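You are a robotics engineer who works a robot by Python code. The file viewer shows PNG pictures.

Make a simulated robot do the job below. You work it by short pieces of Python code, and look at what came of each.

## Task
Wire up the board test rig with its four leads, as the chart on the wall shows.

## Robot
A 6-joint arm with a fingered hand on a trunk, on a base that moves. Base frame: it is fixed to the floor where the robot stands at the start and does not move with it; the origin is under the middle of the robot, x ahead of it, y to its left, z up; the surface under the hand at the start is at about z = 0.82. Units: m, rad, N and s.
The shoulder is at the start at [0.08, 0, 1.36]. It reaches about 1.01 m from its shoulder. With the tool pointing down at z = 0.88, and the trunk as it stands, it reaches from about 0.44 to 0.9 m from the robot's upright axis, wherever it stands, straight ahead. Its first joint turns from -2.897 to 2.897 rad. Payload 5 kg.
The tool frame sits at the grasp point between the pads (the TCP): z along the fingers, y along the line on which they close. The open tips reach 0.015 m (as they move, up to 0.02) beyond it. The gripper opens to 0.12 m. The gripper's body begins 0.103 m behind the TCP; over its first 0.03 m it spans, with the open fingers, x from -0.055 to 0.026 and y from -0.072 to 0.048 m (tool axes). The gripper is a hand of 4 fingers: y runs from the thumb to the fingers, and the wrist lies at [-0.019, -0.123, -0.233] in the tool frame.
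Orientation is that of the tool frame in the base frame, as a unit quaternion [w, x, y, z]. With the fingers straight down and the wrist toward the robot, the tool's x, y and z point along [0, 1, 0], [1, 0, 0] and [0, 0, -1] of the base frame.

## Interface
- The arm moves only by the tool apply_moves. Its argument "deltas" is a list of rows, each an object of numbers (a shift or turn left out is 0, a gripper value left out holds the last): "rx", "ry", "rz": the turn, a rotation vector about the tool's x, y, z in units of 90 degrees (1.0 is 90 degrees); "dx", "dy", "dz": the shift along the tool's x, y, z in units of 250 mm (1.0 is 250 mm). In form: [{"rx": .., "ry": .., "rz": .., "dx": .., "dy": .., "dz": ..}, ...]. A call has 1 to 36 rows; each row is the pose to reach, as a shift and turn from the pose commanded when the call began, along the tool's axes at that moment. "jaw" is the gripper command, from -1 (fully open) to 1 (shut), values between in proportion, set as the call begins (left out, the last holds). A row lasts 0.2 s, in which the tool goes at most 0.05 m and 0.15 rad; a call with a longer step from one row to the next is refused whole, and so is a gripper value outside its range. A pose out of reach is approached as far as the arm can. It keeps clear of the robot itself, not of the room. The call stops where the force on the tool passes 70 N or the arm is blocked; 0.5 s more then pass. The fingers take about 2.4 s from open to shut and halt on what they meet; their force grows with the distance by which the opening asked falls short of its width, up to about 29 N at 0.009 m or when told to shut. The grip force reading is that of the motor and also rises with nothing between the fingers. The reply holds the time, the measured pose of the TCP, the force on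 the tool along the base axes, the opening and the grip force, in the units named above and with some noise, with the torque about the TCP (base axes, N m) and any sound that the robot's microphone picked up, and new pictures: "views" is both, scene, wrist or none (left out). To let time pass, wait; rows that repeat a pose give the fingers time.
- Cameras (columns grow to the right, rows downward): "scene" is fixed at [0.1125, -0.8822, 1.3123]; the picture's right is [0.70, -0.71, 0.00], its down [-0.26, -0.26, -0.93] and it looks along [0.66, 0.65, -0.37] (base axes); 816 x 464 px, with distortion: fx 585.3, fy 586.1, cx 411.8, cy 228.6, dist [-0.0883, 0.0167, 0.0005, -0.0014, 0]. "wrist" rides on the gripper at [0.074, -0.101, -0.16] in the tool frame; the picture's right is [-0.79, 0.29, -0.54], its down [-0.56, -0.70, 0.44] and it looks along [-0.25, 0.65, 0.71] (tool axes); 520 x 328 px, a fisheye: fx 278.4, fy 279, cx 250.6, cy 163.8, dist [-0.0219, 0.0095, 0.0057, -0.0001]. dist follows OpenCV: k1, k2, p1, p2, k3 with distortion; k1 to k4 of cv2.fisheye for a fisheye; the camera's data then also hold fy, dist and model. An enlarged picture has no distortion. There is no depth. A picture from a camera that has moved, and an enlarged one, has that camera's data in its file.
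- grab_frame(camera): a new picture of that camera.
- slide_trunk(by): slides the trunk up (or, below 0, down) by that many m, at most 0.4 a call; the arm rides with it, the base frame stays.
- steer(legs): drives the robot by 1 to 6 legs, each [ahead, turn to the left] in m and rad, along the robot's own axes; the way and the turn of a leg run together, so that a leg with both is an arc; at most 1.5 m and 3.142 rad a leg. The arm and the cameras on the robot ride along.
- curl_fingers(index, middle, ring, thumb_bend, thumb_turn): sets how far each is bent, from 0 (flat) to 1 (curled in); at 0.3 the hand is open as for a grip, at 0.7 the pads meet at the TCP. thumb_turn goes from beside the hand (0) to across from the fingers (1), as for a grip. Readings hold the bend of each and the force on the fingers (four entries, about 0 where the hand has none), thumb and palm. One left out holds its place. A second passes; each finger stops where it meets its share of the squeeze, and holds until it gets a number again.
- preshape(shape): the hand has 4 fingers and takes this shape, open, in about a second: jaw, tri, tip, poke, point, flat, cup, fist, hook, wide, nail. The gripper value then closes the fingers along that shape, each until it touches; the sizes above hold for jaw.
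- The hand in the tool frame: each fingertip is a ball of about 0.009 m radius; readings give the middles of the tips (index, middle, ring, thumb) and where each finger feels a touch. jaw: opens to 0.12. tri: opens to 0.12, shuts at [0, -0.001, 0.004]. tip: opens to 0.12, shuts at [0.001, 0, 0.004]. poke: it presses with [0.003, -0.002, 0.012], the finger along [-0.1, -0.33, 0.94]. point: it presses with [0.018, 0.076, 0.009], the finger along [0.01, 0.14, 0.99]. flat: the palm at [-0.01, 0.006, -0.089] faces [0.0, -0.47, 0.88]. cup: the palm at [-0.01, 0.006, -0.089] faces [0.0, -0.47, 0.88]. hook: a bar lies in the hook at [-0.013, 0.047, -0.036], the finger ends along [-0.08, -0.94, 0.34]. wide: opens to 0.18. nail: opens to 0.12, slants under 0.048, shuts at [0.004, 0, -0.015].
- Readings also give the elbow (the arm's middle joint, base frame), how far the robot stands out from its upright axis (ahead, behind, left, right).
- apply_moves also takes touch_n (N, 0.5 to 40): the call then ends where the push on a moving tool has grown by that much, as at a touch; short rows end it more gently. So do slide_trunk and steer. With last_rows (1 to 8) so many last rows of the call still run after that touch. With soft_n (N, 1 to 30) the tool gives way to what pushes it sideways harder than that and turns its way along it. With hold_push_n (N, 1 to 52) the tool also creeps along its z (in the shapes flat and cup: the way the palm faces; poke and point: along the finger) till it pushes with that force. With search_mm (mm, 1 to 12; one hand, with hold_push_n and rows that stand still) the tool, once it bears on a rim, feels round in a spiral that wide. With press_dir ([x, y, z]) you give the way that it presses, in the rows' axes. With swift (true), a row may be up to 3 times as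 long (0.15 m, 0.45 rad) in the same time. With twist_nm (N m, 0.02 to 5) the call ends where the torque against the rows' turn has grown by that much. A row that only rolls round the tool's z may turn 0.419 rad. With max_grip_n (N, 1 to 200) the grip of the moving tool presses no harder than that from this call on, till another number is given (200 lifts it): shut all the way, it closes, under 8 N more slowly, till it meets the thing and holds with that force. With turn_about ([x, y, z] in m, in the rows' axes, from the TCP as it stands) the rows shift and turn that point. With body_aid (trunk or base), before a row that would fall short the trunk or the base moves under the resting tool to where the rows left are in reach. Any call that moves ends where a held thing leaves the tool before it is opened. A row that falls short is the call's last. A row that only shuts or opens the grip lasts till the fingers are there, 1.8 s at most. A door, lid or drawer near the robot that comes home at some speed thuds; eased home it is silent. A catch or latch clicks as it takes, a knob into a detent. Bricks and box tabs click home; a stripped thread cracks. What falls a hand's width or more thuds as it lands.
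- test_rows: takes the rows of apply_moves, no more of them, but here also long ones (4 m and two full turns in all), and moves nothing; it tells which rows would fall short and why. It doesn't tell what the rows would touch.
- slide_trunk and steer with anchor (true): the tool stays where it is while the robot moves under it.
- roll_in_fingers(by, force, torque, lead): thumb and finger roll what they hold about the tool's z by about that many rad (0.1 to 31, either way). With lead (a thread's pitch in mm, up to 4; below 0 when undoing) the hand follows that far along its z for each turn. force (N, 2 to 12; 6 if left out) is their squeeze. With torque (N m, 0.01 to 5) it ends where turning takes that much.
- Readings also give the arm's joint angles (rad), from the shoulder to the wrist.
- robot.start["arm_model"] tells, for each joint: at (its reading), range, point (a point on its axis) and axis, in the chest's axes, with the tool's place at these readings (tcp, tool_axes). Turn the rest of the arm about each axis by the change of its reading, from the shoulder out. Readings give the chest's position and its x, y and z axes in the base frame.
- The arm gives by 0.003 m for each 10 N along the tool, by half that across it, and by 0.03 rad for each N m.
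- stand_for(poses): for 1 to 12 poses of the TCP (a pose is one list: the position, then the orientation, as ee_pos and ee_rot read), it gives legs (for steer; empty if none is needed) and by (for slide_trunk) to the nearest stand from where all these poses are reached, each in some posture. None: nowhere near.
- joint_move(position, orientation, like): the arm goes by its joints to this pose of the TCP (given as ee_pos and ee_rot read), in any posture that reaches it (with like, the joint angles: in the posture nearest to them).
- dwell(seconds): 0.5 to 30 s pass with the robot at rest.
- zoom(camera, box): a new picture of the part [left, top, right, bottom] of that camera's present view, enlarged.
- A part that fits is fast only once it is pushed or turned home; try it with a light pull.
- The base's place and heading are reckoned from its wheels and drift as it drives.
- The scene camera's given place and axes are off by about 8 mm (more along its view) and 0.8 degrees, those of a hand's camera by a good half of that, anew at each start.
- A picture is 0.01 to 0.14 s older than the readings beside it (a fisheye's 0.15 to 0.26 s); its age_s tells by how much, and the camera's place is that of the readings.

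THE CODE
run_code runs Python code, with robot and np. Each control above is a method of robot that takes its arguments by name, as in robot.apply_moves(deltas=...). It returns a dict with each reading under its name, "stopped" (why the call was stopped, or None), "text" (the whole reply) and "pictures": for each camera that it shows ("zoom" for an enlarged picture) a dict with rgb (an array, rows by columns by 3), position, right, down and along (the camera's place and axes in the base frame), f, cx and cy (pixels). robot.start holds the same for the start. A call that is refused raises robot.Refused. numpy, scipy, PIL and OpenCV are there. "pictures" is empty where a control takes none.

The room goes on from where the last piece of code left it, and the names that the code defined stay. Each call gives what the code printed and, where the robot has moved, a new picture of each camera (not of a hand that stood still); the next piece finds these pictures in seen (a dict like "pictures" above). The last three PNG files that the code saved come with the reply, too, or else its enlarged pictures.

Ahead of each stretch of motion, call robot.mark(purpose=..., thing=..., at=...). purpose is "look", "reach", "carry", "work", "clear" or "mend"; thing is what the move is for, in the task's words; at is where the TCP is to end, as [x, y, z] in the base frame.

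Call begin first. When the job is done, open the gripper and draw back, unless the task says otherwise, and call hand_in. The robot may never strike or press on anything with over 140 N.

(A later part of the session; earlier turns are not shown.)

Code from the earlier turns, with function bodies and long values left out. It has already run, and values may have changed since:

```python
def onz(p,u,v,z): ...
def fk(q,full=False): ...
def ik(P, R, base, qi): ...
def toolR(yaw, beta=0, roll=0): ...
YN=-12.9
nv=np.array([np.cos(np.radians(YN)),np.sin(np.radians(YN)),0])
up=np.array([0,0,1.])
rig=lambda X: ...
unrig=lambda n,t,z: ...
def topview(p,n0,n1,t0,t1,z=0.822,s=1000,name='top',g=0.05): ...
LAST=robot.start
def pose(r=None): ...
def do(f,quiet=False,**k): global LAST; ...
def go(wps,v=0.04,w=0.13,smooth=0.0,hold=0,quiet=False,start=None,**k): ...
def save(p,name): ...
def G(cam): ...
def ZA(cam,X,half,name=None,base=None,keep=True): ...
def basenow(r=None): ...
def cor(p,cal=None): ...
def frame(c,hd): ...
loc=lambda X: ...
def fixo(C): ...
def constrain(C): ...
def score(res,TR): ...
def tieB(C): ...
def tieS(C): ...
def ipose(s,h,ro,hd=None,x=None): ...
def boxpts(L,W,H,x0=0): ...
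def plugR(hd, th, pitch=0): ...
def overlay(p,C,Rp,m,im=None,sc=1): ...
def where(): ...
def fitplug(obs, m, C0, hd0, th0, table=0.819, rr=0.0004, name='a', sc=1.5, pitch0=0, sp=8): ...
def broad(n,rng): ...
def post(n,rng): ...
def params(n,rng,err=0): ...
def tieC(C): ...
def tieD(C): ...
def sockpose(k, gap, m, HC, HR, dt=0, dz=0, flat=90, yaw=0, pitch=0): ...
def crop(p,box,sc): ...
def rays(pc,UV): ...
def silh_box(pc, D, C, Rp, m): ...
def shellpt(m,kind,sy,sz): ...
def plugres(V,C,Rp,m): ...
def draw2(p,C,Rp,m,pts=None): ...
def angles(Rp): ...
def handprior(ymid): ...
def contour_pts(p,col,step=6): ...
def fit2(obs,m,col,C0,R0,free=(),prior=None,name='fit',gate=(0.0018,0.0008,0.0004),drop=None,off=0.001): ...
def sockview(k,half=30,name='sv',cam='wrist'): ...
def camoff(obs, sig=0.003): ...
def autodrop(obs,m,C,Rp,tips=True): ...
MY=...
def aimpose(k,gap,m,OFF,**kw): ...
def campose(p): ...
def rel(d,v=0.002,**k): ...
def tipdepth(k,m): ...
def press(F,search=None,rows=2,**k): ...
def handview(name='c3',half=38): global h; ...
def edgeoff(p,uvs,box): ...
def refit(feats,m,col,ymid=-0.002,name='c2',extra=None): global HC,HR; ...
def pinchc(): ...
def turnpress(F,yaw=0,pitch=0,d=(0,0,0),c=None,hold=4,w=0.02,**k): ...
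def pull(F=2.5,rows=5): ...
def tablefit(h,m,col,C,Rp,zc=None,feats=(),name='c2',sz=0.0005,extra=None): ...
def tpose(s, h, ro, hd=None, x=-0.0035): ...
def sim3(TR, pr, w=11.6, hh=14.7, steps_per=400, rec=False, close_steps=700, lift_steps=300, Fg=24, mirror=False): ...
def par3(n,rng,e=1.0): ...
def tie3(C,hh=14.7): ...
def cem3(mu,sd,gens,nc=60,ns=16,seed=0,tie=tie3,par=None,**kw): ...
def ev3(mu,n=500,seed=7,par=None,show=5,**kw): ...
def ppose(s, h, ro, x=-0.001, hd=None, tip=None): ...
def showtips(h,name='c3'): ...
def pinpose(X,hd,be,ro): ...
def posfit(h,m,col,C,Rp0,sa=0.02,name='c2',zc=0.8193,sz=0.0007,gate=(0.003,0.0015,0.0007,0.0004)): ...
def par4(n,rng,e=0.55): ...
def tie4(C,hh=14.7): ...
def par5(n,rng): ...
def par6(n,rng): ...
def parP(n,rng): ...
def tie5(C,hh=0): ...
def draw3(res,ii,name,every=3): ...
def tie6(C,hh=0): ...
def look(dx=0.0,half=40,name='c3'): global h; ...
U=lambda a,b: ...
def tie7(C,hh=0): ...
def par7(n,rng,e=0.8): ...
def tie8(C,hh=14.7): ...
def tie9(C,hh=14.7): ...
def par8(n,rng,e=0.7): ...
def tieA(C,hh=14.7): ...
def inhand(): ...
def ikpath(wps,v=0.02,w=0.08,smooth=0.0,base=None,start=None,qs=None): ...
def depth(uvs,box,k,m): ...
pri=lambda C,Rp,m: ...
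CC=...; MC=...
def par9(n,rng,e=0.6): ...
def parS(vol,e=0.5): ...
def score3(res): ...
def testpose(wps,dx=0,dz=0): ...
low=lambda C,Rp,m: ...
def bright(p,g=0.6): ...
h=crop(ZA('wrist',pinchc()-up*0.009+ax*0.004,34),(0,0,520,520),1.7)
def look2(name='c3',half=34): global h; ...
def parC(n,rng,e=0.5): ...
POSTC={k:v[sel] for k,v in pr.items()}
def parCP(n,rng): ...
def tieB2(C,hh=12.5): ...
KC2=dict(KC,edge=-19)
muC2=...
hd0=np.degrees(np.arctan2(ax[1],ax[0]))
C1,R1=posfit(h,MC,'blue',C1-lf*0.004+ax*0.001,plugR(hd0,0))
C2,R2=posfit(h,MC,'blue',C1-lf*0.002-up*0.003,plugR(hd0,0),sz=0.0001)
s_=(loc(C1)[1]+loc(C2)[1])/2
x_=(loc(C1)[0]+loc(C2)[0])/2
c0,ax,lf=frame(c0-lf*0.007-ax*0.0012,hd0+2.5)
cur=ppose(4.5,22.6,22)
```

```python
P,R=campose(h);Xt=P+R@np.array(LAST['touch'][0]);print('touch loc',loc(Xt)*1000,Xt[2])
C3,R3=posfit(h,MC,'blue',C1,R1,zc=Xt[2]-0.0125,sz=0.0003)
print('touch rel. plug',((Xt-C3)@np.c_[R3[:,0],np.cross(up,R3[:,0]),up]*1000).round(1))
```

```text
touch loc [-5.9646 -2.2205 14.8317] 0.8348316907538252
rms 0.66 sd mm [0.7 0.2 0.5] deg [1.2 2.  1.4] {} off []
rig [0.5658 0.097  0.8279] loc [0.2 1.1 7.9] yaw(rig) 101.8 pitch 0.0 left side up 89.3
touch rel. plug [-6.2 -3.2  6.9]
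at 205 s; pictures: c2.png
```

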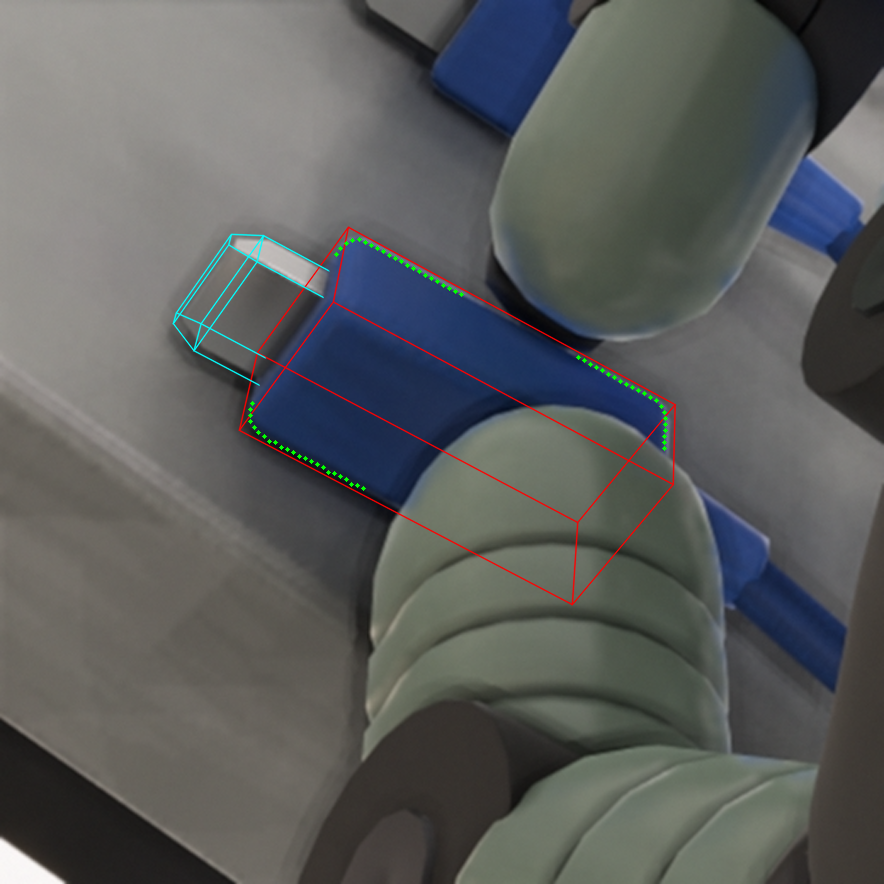

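```python
hdC=np.degrees(np.arctan2(ax[1],ax[0]))
c0,ax,lf=frame(C3,hdC);c0=c0+up*0.0029
cur=ppose(6.9,21.5,22)
robot.mark(purpose='work',thing='small blue plug',at=[float(x) for x in ppose(7.6,19,21.4)[0]])
w1=[ppose(6.6,23,22),ppose(4.5,23,22)]
r=go(w1,v=0.0012,start=cur);cur=w1[-1]
w1=[ppose(4.5,20.4,22)]
r=go(w1,v=0.0009,start=cur,hold=1);cur=w1[-1]
look()
```

```text
t 205.6 stop None rig [0.5628 0.0932 0.826 ] F(rig) [-0.3  0.   0.9] M [0.01, -0.03, -0.02] open 0.0088 grip 0.1 q [0.281, -0.255, 0.0, 2.122, 0.393, -0.897, -0.305]
   > joints allow a turn about the tool's z of: [1.92, -1.745]
t 207.1 stop None rig [0.563  0.0942 0.8234] F(rig) [-0.8 -0.8  1.9] M [0.03, -0.02, -0.01] open 0.009 grip 0.1 q [0.283, -0.257, 0.0, 2.119, 0.394, -0.892, -0.309]
   > touch: [[-0.0003, 0.0063, -0.0078], -, -, -]
   > joints allow a turn about the tool's z of: [1.92, -1.92]
tip x,s,h [ 0.2 -2.6 20.3]
tip x,s,h [-3.  22.9 11.1]
[2.1, 0.0, 0.0, 0.0, 0.0, 0.0] [[0.0054, 0.0133, -0.0154], [0.0022, -0.0138, -0.0168]] [[-0.0003, 0.0063, -0.0078], None, None, None]
at 207 s; pictures: scene, wrist, c3.png
```

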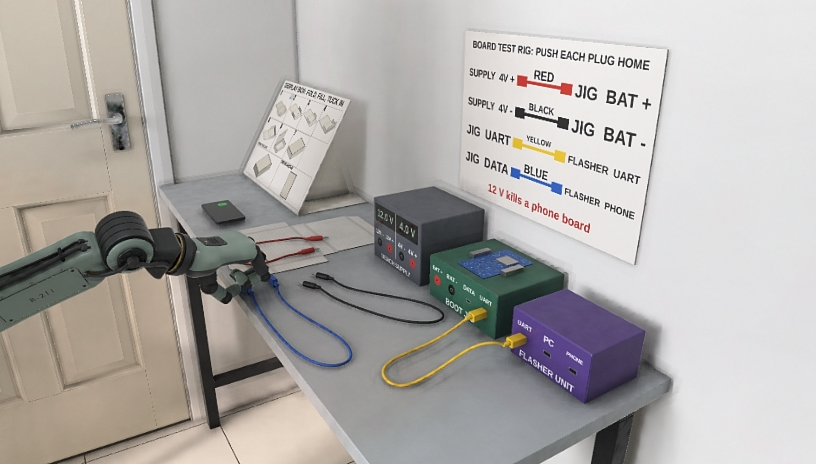

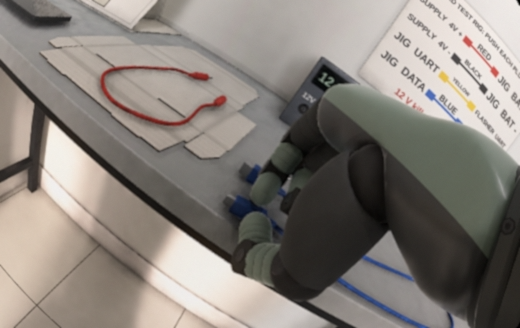

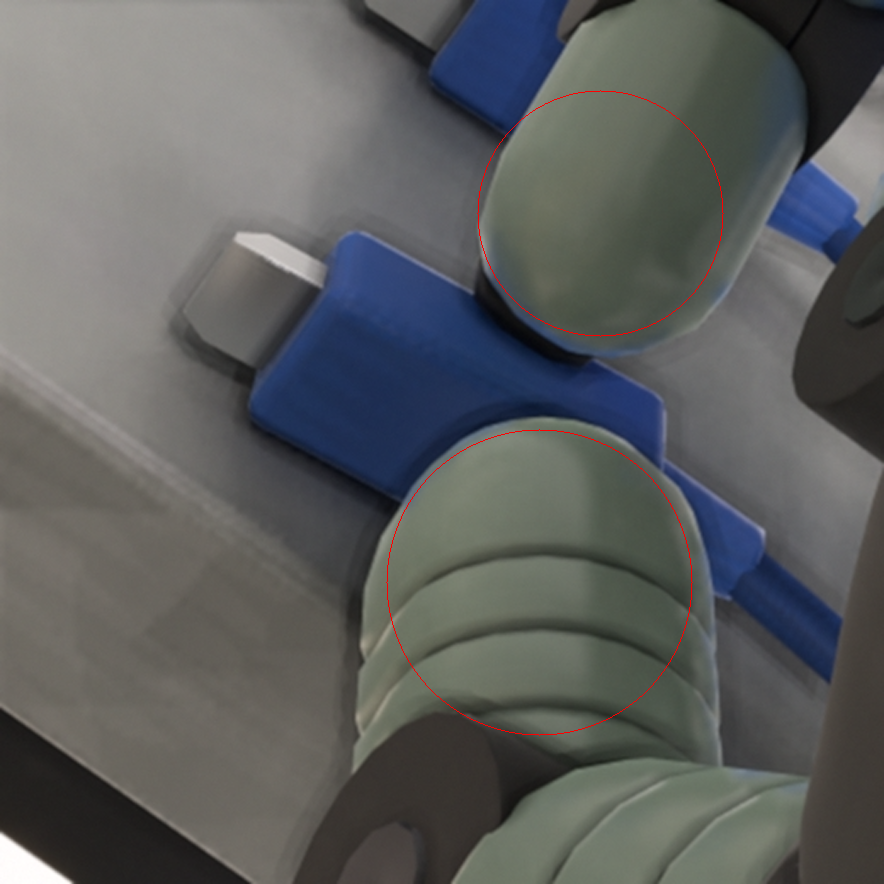

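```python
P,R=campose(h);Xt=P+R@np.array(LAST['touch'][0]);print('touch loc',loc(Xt)*1000,Xt[2])
C4,R4=posfit(h,MC,'blue',C3,R3,zc=Xt[2]-0.0127,sz=0.0003,gate=(0.0015,0.0007,0.0004))
print('touch rel. plug',((Xt-C4)@np.c_[R4[:,0],np.cross(up,R4[:,0]),up]*1000).round(1))
res,ok,pr=ev3(muC2,300,par=parCP,**KC2)
```

```text
touch loc [-4.4757  0.8261 10.0787] 0.8329787327572896
rms 0.55 sd mm [0.5 0.2 0.3] deg [1.4 1.4 1. ] {} off []
rig [0.5648 0.0975 0.8264] loc [0.7 0.9 3.5] yaw(rig) 103.3 pitch 1.1 left side up 88.2
touch rel. plug [-5.1  0.2  6.6]
ok 0.8866666666666667 held 0.8866666666666667 [  0   0   0   0   1 116  32  74  43   0] peak [21.8718 27.0715] tab [ 7.7612 16.3493]
{'mp': 0.14, 'mn': 0.12, 'mt': -0.01, 'tau': 0.11, 'tau0': 0.02, 'kx': 0.1, 'g': 0.04, 'kz': 0.33, 'ri': 0.06, 'rt': 0.05, 'ai': -0.42, 'bi': 0.12, 'at': -0.45, 'bt': 0.15, 'si': 0.08, 'st': 0.18, 'dz': -0.04, 'sh': 0.19, 'es': 0.03, 'eh': -0.06, 'dm': -0.2}
at 207 s; pictures: c2.png, a.png
```

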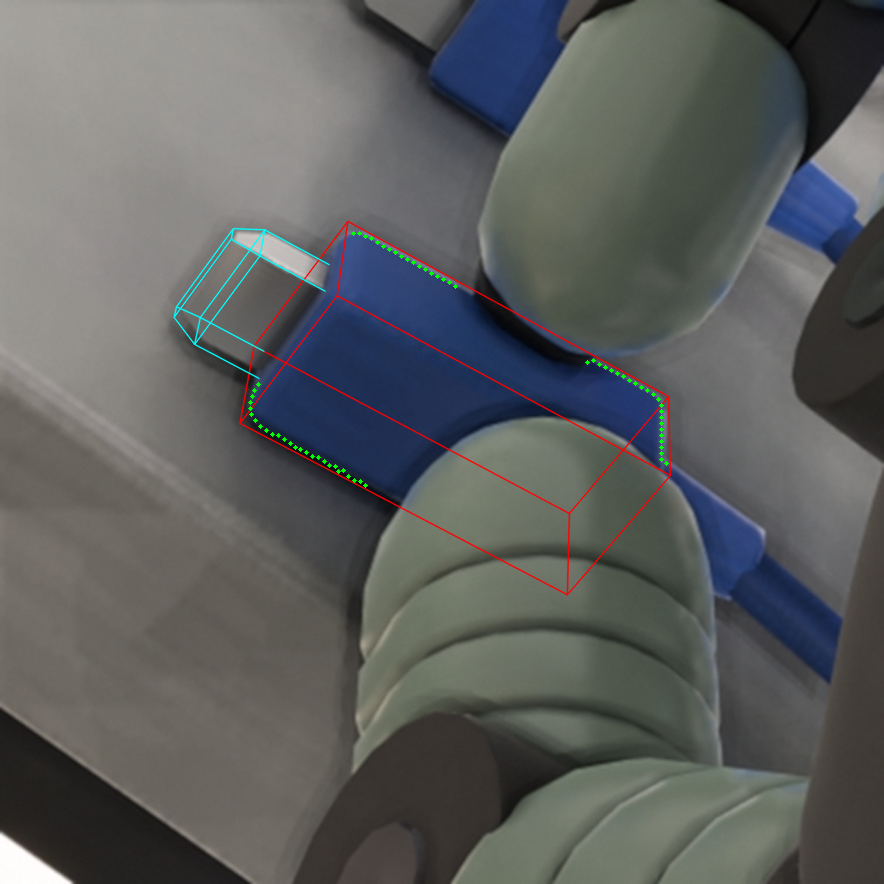

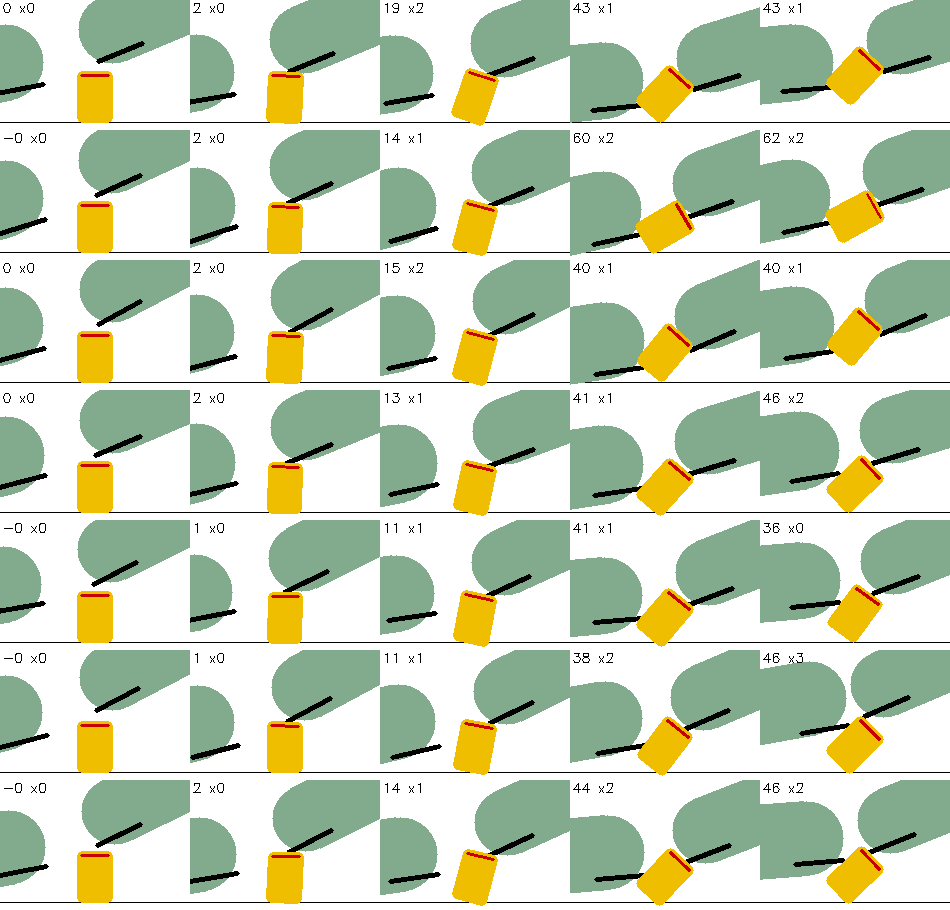

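```python
w1=[ppose(7.6,19.0,21.4)]
r=go(w1,v=0.001,w=0.02,start=cur,hold=1);cur=w1[-1]
look()
```

```text
t 208.4 stop None rig [0.5646 0.0944 0.8247] F(rig) [-0.4  0.3  5. ] M [-0.04, -0.04, 0.03] open 0.0087 grip 0.1 q [0.279, -0.246, 0.0, 2.117, 0.384, -0.908, -0.298]
   > touch: [[-0.0009, 0.0061, -0.0085], -, -, -]
   > joints allow a turn about the tool's z of: [1.92, -1.92]
tip x,s,h [ 0.5 -4.5 20.4]
tip x,s,h [-2.8 21.1 11.3]
[5.0, 0.1, 0.0, 0.0, 0.0, 0.0] [[0.0054, 0.0133, -0.0154], [0.0022, -0.0138, -0.0168]] [[-0.0009, 0.0061, -0.0085], None, None, None]
at 208 s; pictures: scene, wrist, c3.png
```

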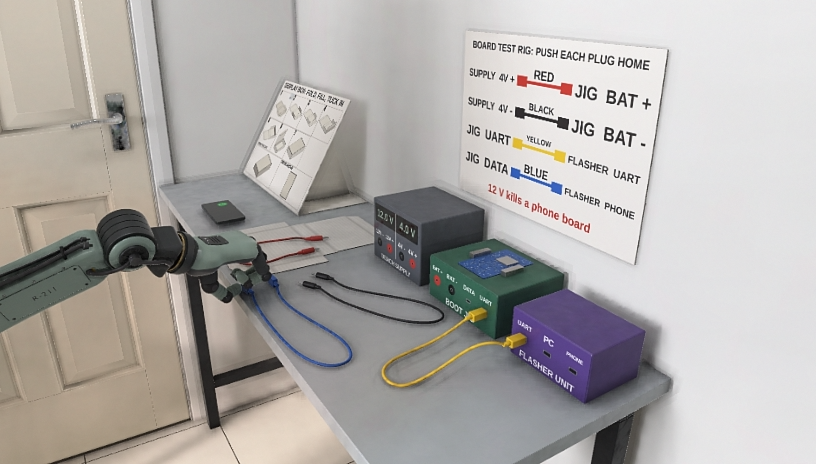

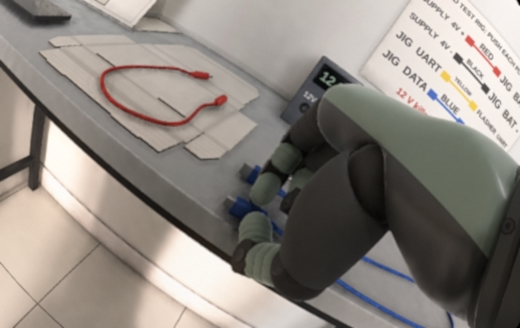

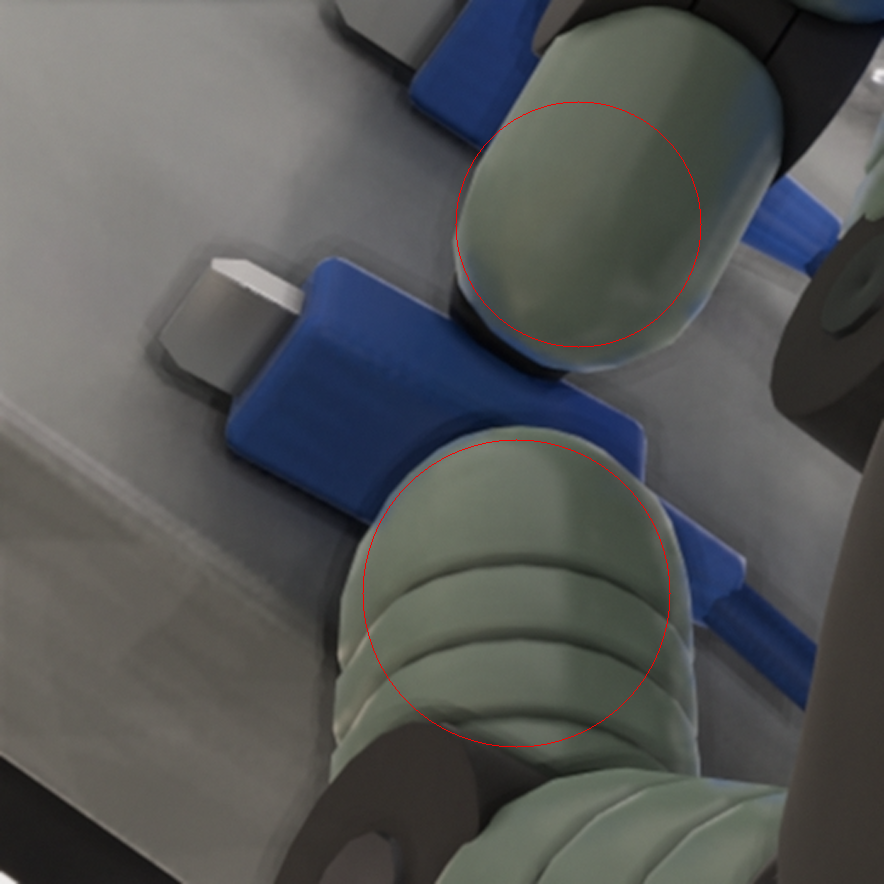

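```python
w1=[ppose(10.1,17.3,19.0)]
r=go(w1,v=0.001,w=0.02,start=cur,hold=1);cur=w1[-1]
look()
```

```text
t 209.9 stop None rig [0.5664 0.0945 0.8189] F(rig) [0.5 0.1 0.4] M [-0.04, 0.0, 0.02] open 0.0081 grip 0.1 q [0.272, -0.22, 0.0, 2.107, 0.356, -0.963, -0.267]
   > joints allow a turn about the tool's z of: [1.92, -1.745]
tip x,s,h [ -0.4 -11.3  13.1]
tip x,s,h [-2.9 17.1  7.7]
[0.0, 0.0, 0.0, 0.0, 0.1, 0.1] [[0.0042, 0.0148, -0.0124], [0.0022, -0.0138, -0.0168]] None
at 210 s; pictures: scene, wrist, c3.png
```

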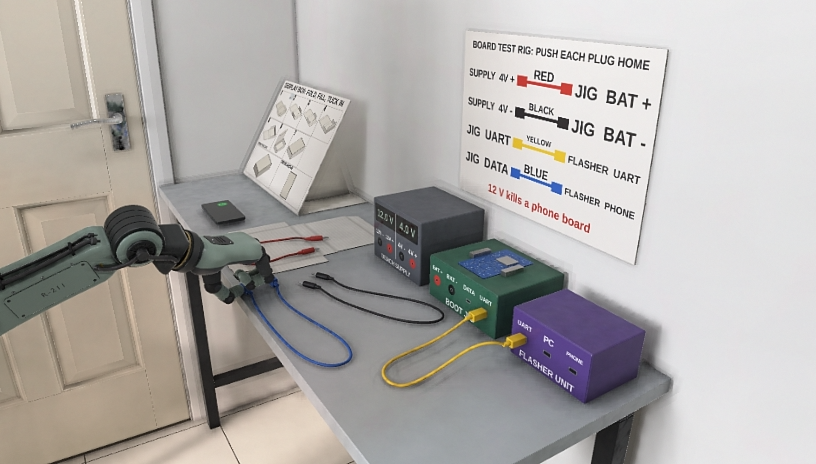

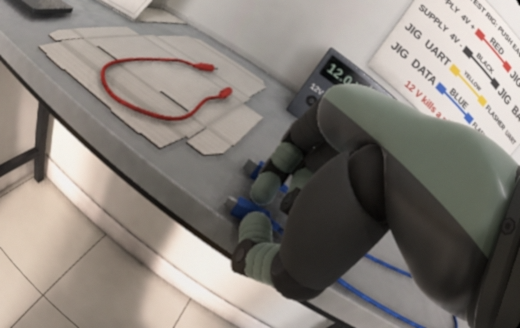

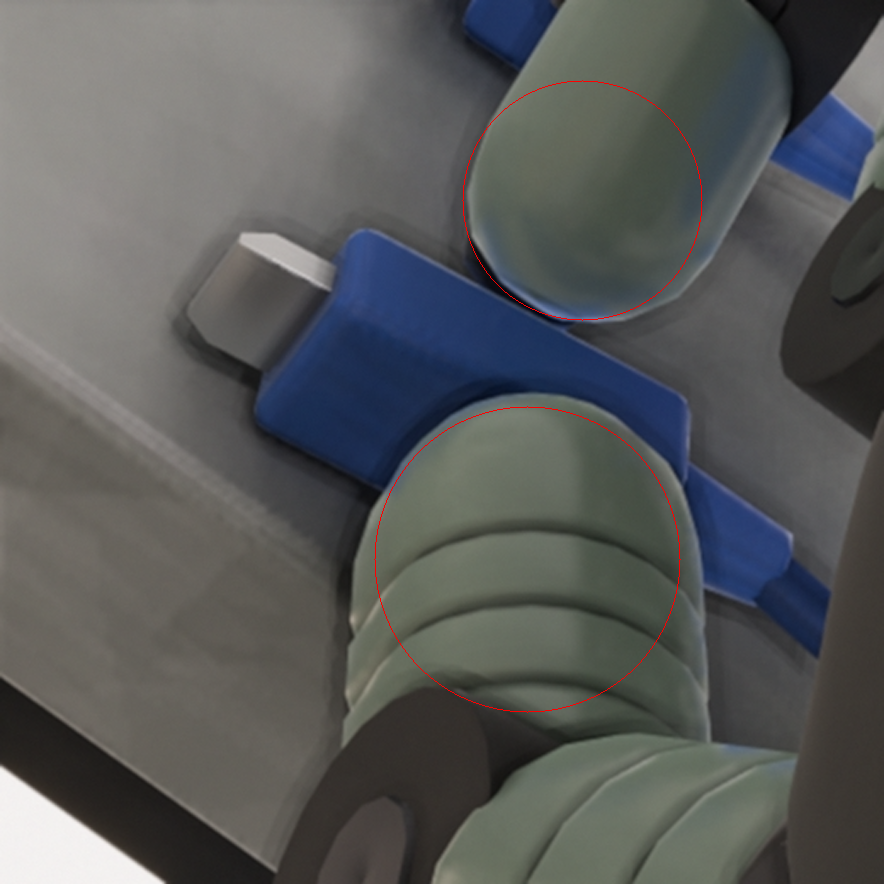

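```python
print(MY);print({k:np.percentile(v,[10,50,90]).round(2) for k,v in POSTC.items()})
C5,R5=posfit(h,MC,'blue',C4,R4,zc=0.8205,sz=0.0007,gate=(0.003,0.0015,0.0007,0.0004))
w=G('wrist');big=crop(w,(0,0,520,328),2);save(big,'c1')
hw=ZA('wrist',pinchc()+lf*0.02,75);save(crop(hw,(0,0,hw['rgb'].shape[1],hw['rgb'].shape[0]),1.7),'c3');print(hw['rgb'].shape)
```

```text
{'L': np.float64(0.025731096730087853), 'W': np.float64(0.014689390035956198), 'H': np.float64(0.011624119389923379), 'r': 0.001, 'sW': np.float64(0.011944149966378418), 'sH': np.float64(0.007857723963853305), 'sS': np.float64(0.011242988564284469), 'sL': np.float64(0.013236720507127204), 'cW': np.float64(0.0005466580041628783), 'cH': np.float64(0.002410756750230508)}
{'mp': array([0.91, 1.11, 1.33]), 'mn': array([0.08, 0.11, 0.24]), 'mt': array([0.23, 0.28, 0.35]), 'tau': array([12.13, 18.69, 25.92]), 'tau0': array([-1.67,  0.74,  1.66]), 'kx': array([0., 0., 0.]), 'g': array([0.28, 0.39, 0.52]), 'kz': array([ 5.47,  9.9 , 12.9 ]), 'ri': array([7.94, 8.16, 8.49]), 'rt': array([9.26, 9.5 , 9.76]), 'ai': array([6.57, 6.91, 7.44]), 'bi': array([6.64, 6.87, 7.17]), 'at': array([7.03, 7.22, 7.6 ]), 'bt': array([8.6 , 9.21, 9.6 ]), 'si': array([83.37, 85.32, 89.39]), 'st': array([78.89, 83.1 , 85.18]), 'dz': array([1.14, 1.89, 2.47]), 'sh': array([0.31, 0.38, 0.47]), 'es': array([-0.1 ,  0.35,  0.93]), 'eh': array([-0.25,  0.18,  0.59]), 'dm': array([0.51, 1.  , 1.72])}
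rms 0.42 sd mm [0.5 0.2 0.4] deg [1.1 0.9 0.7] {} off []
rig [0.5641 0.097  0.8263] loc [0.4 1.7 3.4] yaw(rig) 104.2 pitch 1.2 left side up 88.1
(520, 520, 3)
at 210 s; pictures: c2.png, c1.png, c3.png
```

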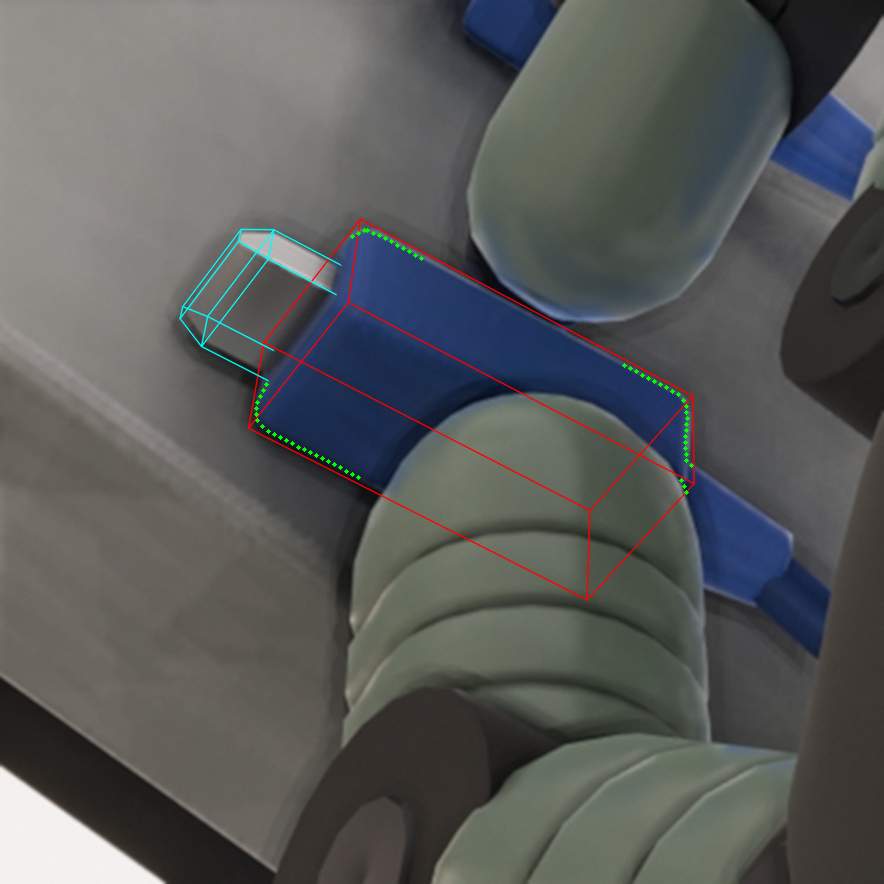

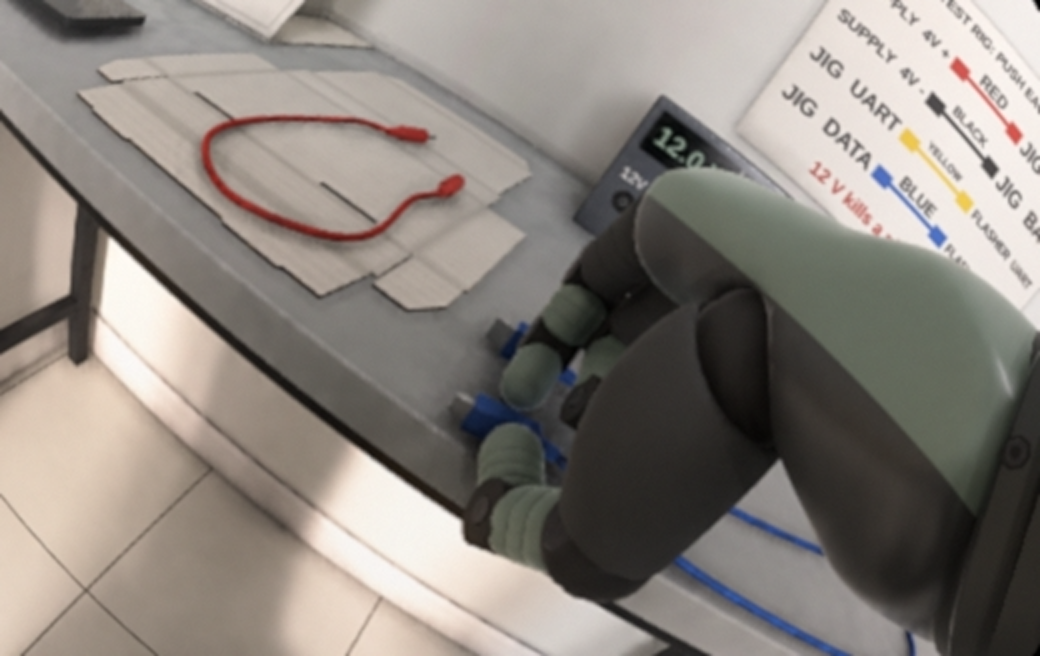

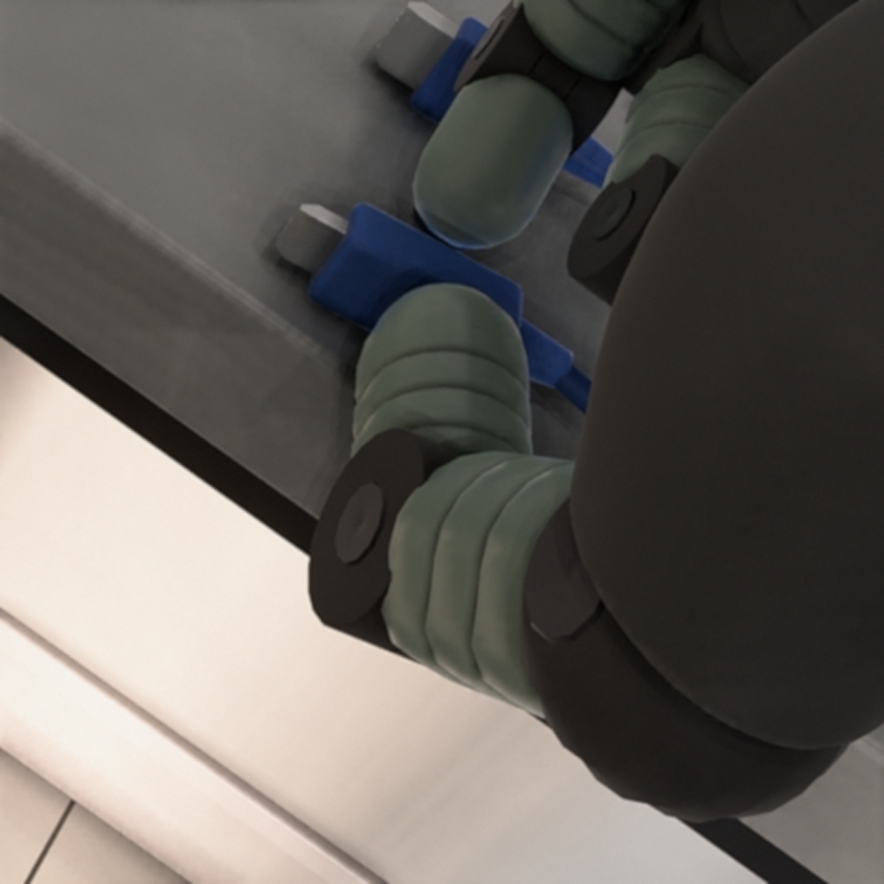

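```python
hb=crop(hw,(0,0,520,520),1.7)
zt=C5[2]-0.00625
for p_,L_ in ((hb,[(0,126),(170,245),(320,355)]),(h,[(0,328),(150,437),(300,552)])):
    print([rig(onz(cor(p_),u,v,zt-0.0003)).round(4) for u,v in L_])
print([rig(onz(cor(big if False else w),u/2,v/2,zt)).round(4) for u,v in [(0,58),(150,190),(300,320),(400,402)]])
def wpose(c,hd,ro,be=0,ct=(0.005,-0.0005,-0.010)):
    R=toolR(hd,be,-ro);return c-R@np.array(ct),R
cE=unrig(0.545,0.09,0.826)
P,R=pose()
for dx,dz in [(0,0),(-0.05,0),(-0.1,0),(-0.15,0),(-0.2,0),(0,-0.1),(0,-0.15),(0,-0.2),(0,-0.3),(-0.05,-0.1),(-0.1,-0.1),(-0.1,-0.2)]:
    sh=np.array([-dx,0,-dz]);Pt,Rt=wpose(cE,YN+97,85,0)
    b=basenow();b=(b[0]+dx,b[1],b[2],b[3]+dz)
    q,e=ik(Pt,Rt,b,np.array(LAST['joint angles']));J=fk(q,True)[2]
    print(dx,dz,q.round(2),'%.4f'%e,'elbow',(J[3]).round(3),testpose([(P,R),(Pt-nv*0.02,Rt),(Pt,Rt)],dx,dz))
```

```text
[array([0.5507, 0.1531, 0.8197]), array([0.5511, 0.1269, 0.8197]), array([0.5506, 0.1034, 0.8197])]
[array([0.5514, 0.1252, 0.8197]), array([0.5513, 0.1136, 0.8197]), array([0.5507, 0.1018, 0.8197])]
[array([0.5529, 0.4147, 0.82  ]), array([0.5562, 0.2633, 0.82  ]), array([0.5535, 0.1756, 0.82  ]), array([0.551 , 0.1304, 0.82  ])]
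0 0 [ 0.16 -0.25  0.    1.3  -0.05  1.08  0.06] 0.0000 elbow [ 0.018  0.01  -0.404] (6, "would fall short: row 2, 3, 4, 5, 6 (row 2: the arm would meet the robot's body; short by 0.007 m and 0.227 rad; another posture of the arm reaches the last pose; with bo")
-0.05 0 [ 0.13 -0.13  0.    1.2  -0.03  1.07  0.03] 0.0000 elbow [ 0.064  0.002 -0.409] (7, "would fall short: row 4, 5, 6, 7 (row 4: the arm would meet the robot's body; short by 0.007 m and 0.262 rad; another posture of the arm reaches the last pose; with body_")
-0.1 0 [ 0.11 -0.01  0.    1.07 -0.01  1.07  0.01] 0.0000 elbow [ 0.114 -0.004 -0.407] (7, "would fall short: row 4, 5, 6, 7 (row 4: the arm can't take that pose from this posture; short by 0.002 m and 0.052 rad; another posture of the arm reaches the last pose;")
-0.15 0 [ 0.1   0.13  0.    0.9   0.01  1.1  -0.01] 0.0000 elbow [ 0.17  -0.009 -0.399] (8, "would fall short: row 5, 6, 7, 8 (row 5: the arm can't take that pose from this posture; short by 0.003 m and 0.105 rad; another posture of the arm reaches the last pose;")
-0.2 0 [ 0.08  0.3   0.    0.64  0.02  1.18 -0.02] 0.0000 elbow [ 0.238 -0.013 -0.377] (8, "would fall short: row 6, 7, 8 (row 6: the arm can't take that pose from this posture; short by 0.008 m and 0.297 rad; another posture of the arm reaches the last pose; wi")
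0 -0.1 [ 0.16 -0.37  0.    1.71 -0.07  0.79  0.08] 0.0000 elbow [-0.029  0.018 -0.394] (7, "would fall short: row 3, 4, 5, 6, 7 (row 3: the arm would meet the robot's body; short by 0.002 m and 0.105 rad; the last pose is in reach with the trunk moved by 0.1 m; ")
0 -0.15 [ 0.16 -0.4   0.    1.89 -0.08  0.65  0.09] 0.0000 elbow [-0.041  0.02  -0.39 ] (8, "would fall short: row 4, 5, 6, 7, 8 (row 4: the arm would meet the robot's body; short by 0.002 m and 0.087 rad; the last pose is in reach with the trunk moved by 0.15 m;")
0 -0.2 [ 0.16 -0.42  0.    2.04 -0.1   0.5   0.12] 0.0000 elbow [-0.047  0.021 -0.388] (8, "would fall short: row 5, 6, 7, 8 (row 5: the arm would meet the robot's body; short by 0.006 m and 0.192 rad; the last pose is in reach with the trunk moved by -0.2 m; wi")
0 -0.3 [ 0.16 -0.39  0.    2.32 -0.24  0.2   0.26] 0.0000 elbow [-0.037  0.019 -0.391] (9, 'would fall short: row 4, 5, 6, 7, 8, 9 (row 4: joint 3 at its end (1 is at the shoulder); short by 0.04 m and 0.017 rad; the last pose is in reach with the trunk moved by')
-0.05 -0.1 [ 0.13 -0.25  0.    1.63 -0.03  0.75  0.04] 0.0000 elbow [ 0.017  0.008 -0.404] (7, "would fall short: row 4, 5, 6, 7 (row 4: the arm would meet the robot's body; short by 0.004 m and 0.122 rad; another posture of the arm reaches the last pose; with body_")
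-0.1 -0.1 [ 0.11 -0.13  0.    1.52 -0.01  0.74  0.01] 0.0000 elbow [ 0.064  0.002 -0.409] (7, "would fall short: row 5, 6, 7 (row 5: the arm can't take that pose from this posture; short by 0.004 m and 0.14 rad; another posture of the arm reaches the last pose; wit")
-0.1 -0.2 [ 0.11 -0.17  0.    1.85 -0.01  0.44  0.01] 0.0000 elbow [ 0.05   0.003 -0.408] (8, "would fall short: row 7, 8 (row 7: the arm can't take that pose from this posture; short by 0.006 m and 0.227 rad; another posture of the arm reaches the last pose; with ")
at 210 s; pictures: scene, wrist
```

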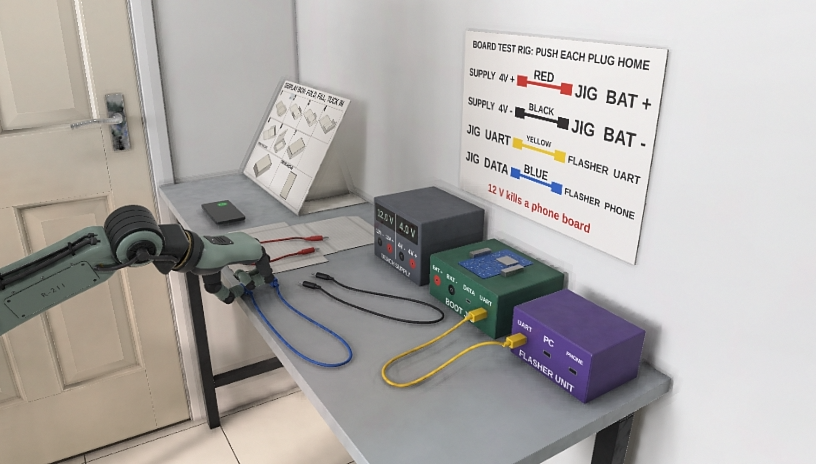

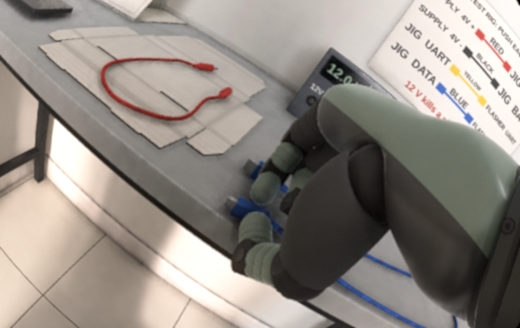

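```python
ZB=C5[2]-0.00625;print(ZB)
def epose(c,hd,ro,hn=0.0015,be=7):
    # level-ish pinch: middle between the nail tips over c, nails hn over the bench
    R=toolR(hd,be,-ro);return np.array([c[0],c[1],ZB+hn])-R@np.array([0.005,-0.0003,-0.007]),R
hd5=YN+103
w1=[epose(C5,hd5,12,0.0045),epose(C5,hd5,4,0.0022)]
for p_,R_ in [pose()]+w1:
    print([((p_+R_@np.array(f)-C5)@np.c_[R5[:,0],np.cross(up,R5[:,0]),up]*1000).round(1) for f in ([0.0048,0.0143,-0.0146],[0.0022,-0.0138,-0.0168])])
ikpath(w1);print(testpose(w1+[epose(C5-nv*0.015,YN+97,4,0.0022)]))
```

```text
0.8200048776354579
[array([ -0.4, -10.4,  11.6]), array([-1.7, 16.9,  4.2])]
[array([ -1.2, -12.7,   8.6]), array([-3.6, 15.2,  4.6])]
[array([ -1.3, -14. ,   4.5]), array([-3.6, 14.2,  4.4])]
rows 5 maxerr 0.0000 qmin [ 0.25 -0.2   0.    2.08  0.27 -1.34 -0.26] qmax [ 0.27 -0.06  0.    2.11  0.35 -1.02 -0.18] maxstep 0.11 elbow low z,n [0.922 0.11 ]
(2, 'every row is in reach')
at 210 s; pictures: scene, wrist
```

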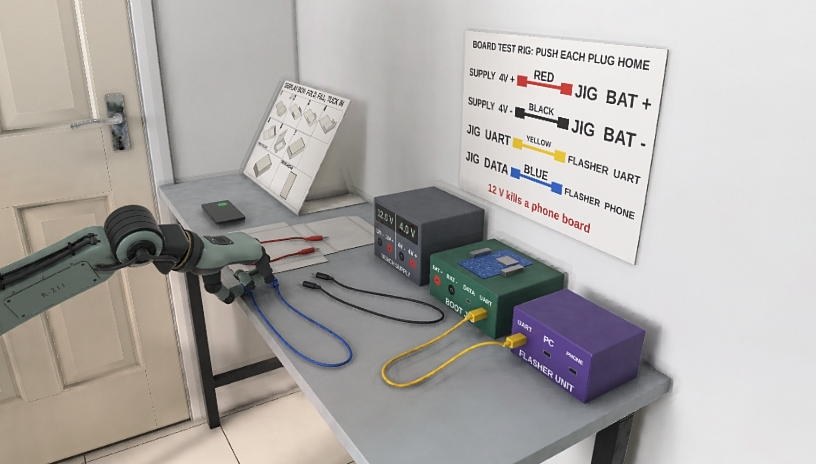

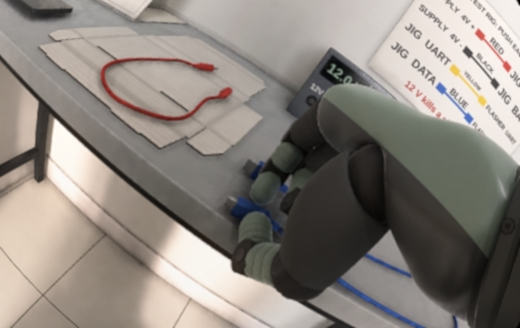

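```python
w1=[epose(C5+nv*0.0006,hd5,12,0.0048),epose(C5,hd5,4,0.0022)]
robot.mark(purpose='mend',thing='small blue plug',at=[float(x) for x in w1[-1][0]])
r=go(w1,v=0.003,w=0.07,hold=1);cur=w1[-1]
r=do(robot.apply_moves,deltas=[{}]*3,jaw=1,max_grip_n=3)
look()
```

```text
t 211.5 stop None rig [0.5655 0.0925 0.8165] F(rig) [ 0.2 -0.3  0.7] M [-0.02, -0.03, 0.02] open 0.009 grip 0.1 q [0.25, -0.061, 0.0, 2.08, 0.26, -1.34, -0.178]
   > joints allow a turn about the tool's z of: [1.571, -1.571]
t 212.5 stop None rig [0.5653 0.0922 0.8165] F(rig) [ 0.1  0.8 -0.1] M [-0.01, -0.03, -0.01] open 0.0057 grip 2.6 q [0.25, -0.061, 0.0, 2.08, 0.26, -1.34, -0.18]
   > mean force: [0.21, 0.1, 0.24]
   > touch: [[0.005, 0.0039, -0.015], -, -, [0.0033, -0.0056, -0.0159]]
   > joints allow a turn about the tool's z of: [1.571, -1.571]
tip x,s,h [  0.3 -12.8  10.9]
tip x,s,h [-4.3 12.  10.2]
[2.4, 0.0, 0.0, 0.0, 2.5, 0.1] [[0.0063, 0.0125, -0.0156], [0.0026, -0.0125, -0.0171]] [[0.005, 0.0039, -0.015], None, None, [0.0033, -0.0056, -0.0159]]
at 213 s; pictures: scene, wrist, c3.png
```

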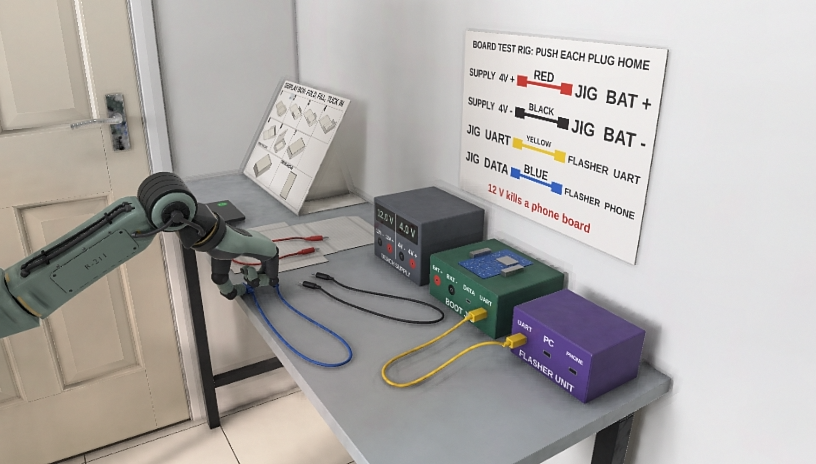

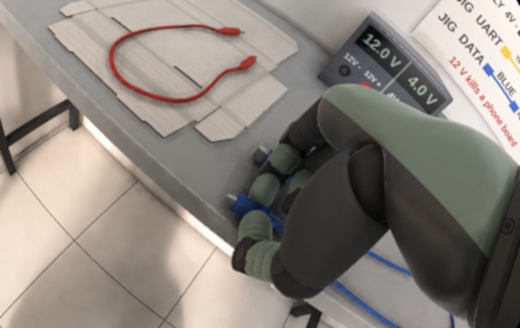

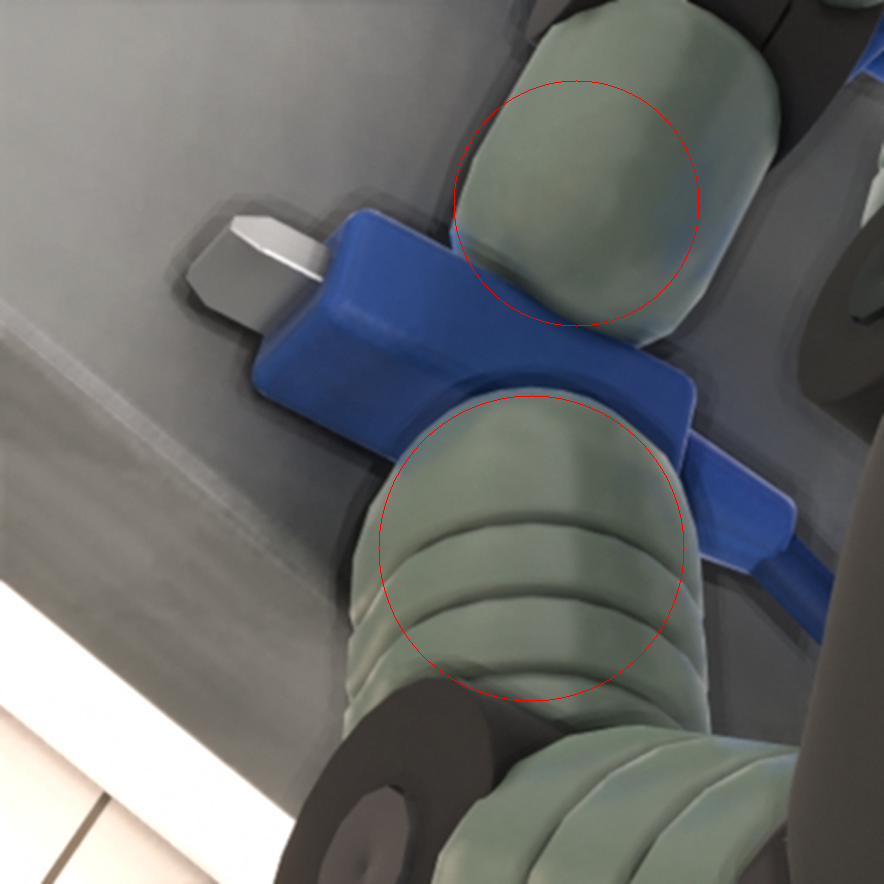

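```python
C6,R6=posfit(h,MC,'blue',C5,plugR(YN+108,0),sa=0.1,zc=ZB,sz=0.001,gate=(0.003,0.0015,0.0007,0.0004))
def edgeline(p,L,z):
    X=np.array([rig(onz(cor(p),u,v,z)) for u,v in L]);print(X.round(4));return X
X=edgeline(h,[(0,303),(130,412),(255,515)],C6[2]-0.00625-0.0003)
print('centre inside edge by',(rig(C6)[0]-X[:,0].mean())*1000)
P,R=campose(h);HC,HR=R.T@(C6-P),R.T@R6;inhand()
s=G('scene');topview(cor(s),0.5,0.9,-0.3,0.2,s=1800,name='c1')
```

```text
rms 1.87 sd mm [0.9 0.3 1.1] deg [1.2 1.4 2.4] {} off []
rig [0.5558 0.0983 0.8391] loc [ 3.2  9.6 16.2] yaw(rig) 91.5 pitch -5.8 left side up 73.0
[[0.5447 0.1245 0.8326]
 [0.5446 0.1147 0.8326]
 [0.5445 0.1053 0.8326]]
centre inside edge by 11.170585594663219
HC [ 10.7  -9.4 -22. ] in-hand yaw(left) -11.0 lean 13.2 alpha -10.8
at 213 s; pictures: c2.png, c1.png
```

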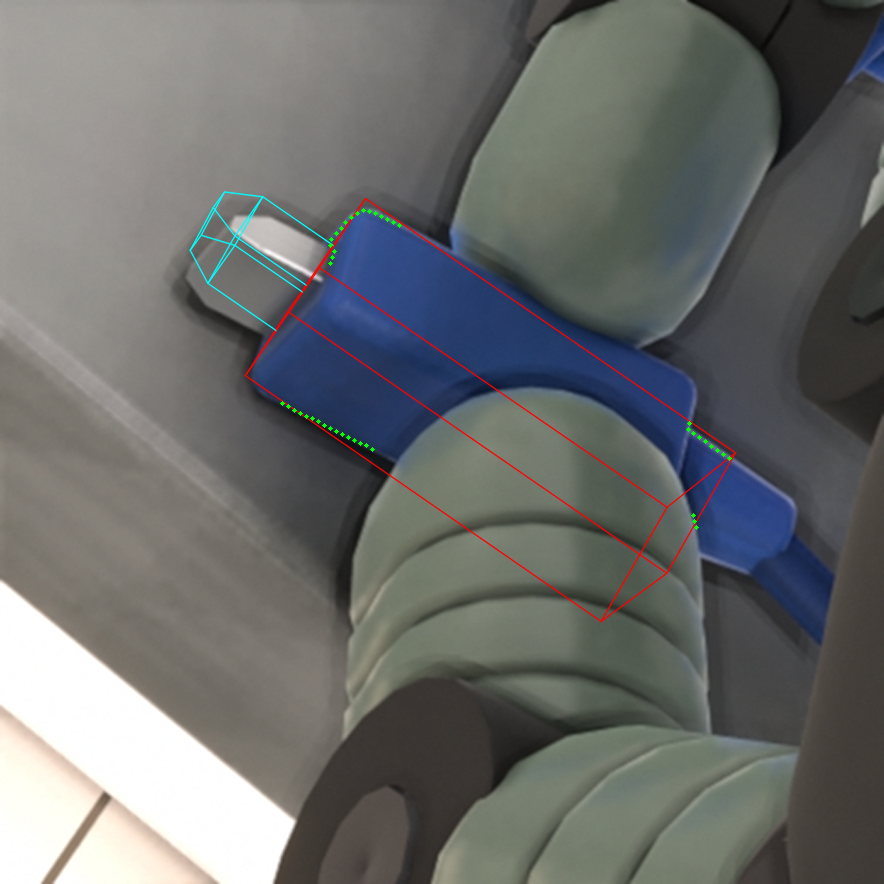

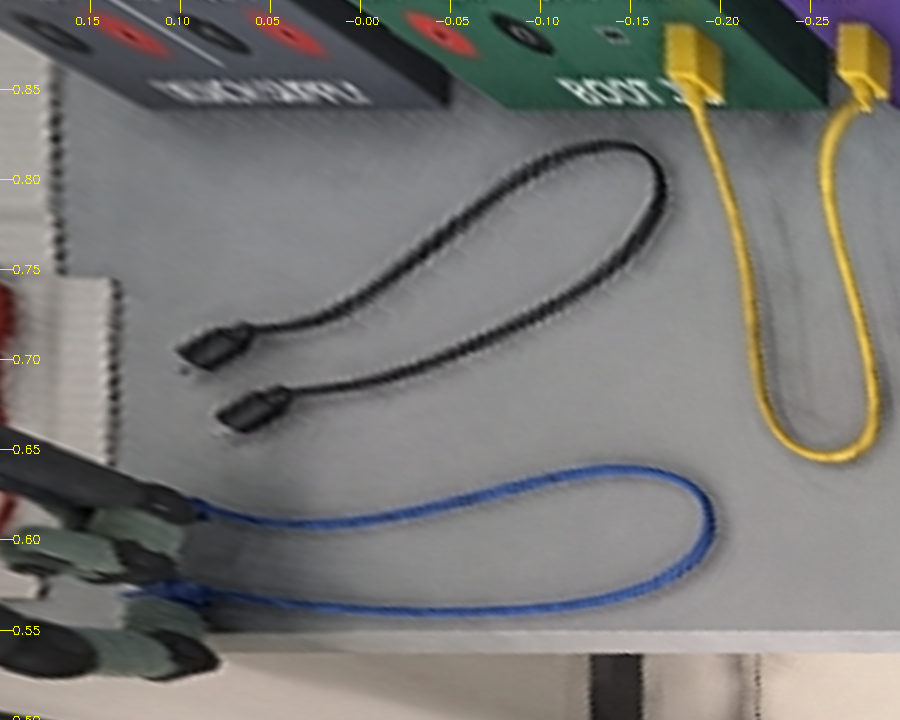

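```python
P,R=campose(h);HC=np.array([0.0045,-0.0008,-0.0115]);HR=R.T@plugR(YN+110,0)
C6,R6=refit([],MC,'blue',ymid=-0.0008,extra=lambda u,v:u>700 or (u>680 and v>430));inhand();print(rig(C6))
X=edgeline(h,[(0,303),(130,412),(255,515)],C6[2]-0.00625-0.0003)
print('centre inside edge by',(rig(C6)[0]-X[:,0].mean())*1000,LAST['fingertips'])
```

```text
rms 0.36 sd mm [1.1 0.6 1.4] deg [2.  2.4 3.1] {} off []
in hand [ 0.0067 -0.0001 -0.01  ] yaw(rig) 98.6 pitch -8.5 left side up 81.5
HC [  6.7  -0.1 -10. ] in-hand yaw(left) -3.6 lean 15.5 alpha 4.2
[0.5663 0.098  0.8274]
[[0.5527 0.1247 0.8209]
 [0.5525 0.1141 0.8209]
 [0.5525 0.104  0.8209]]
centre inside edge by 13.768696829101202 [[0.0063, 0.0125, -0.0156], [-0.0106, -0.0042, -0.0607], [-0.033, -0.0087, -0.07], [0.0026, -0.0125, -0.0171]]
at 213 s; pictures: c2.png
```

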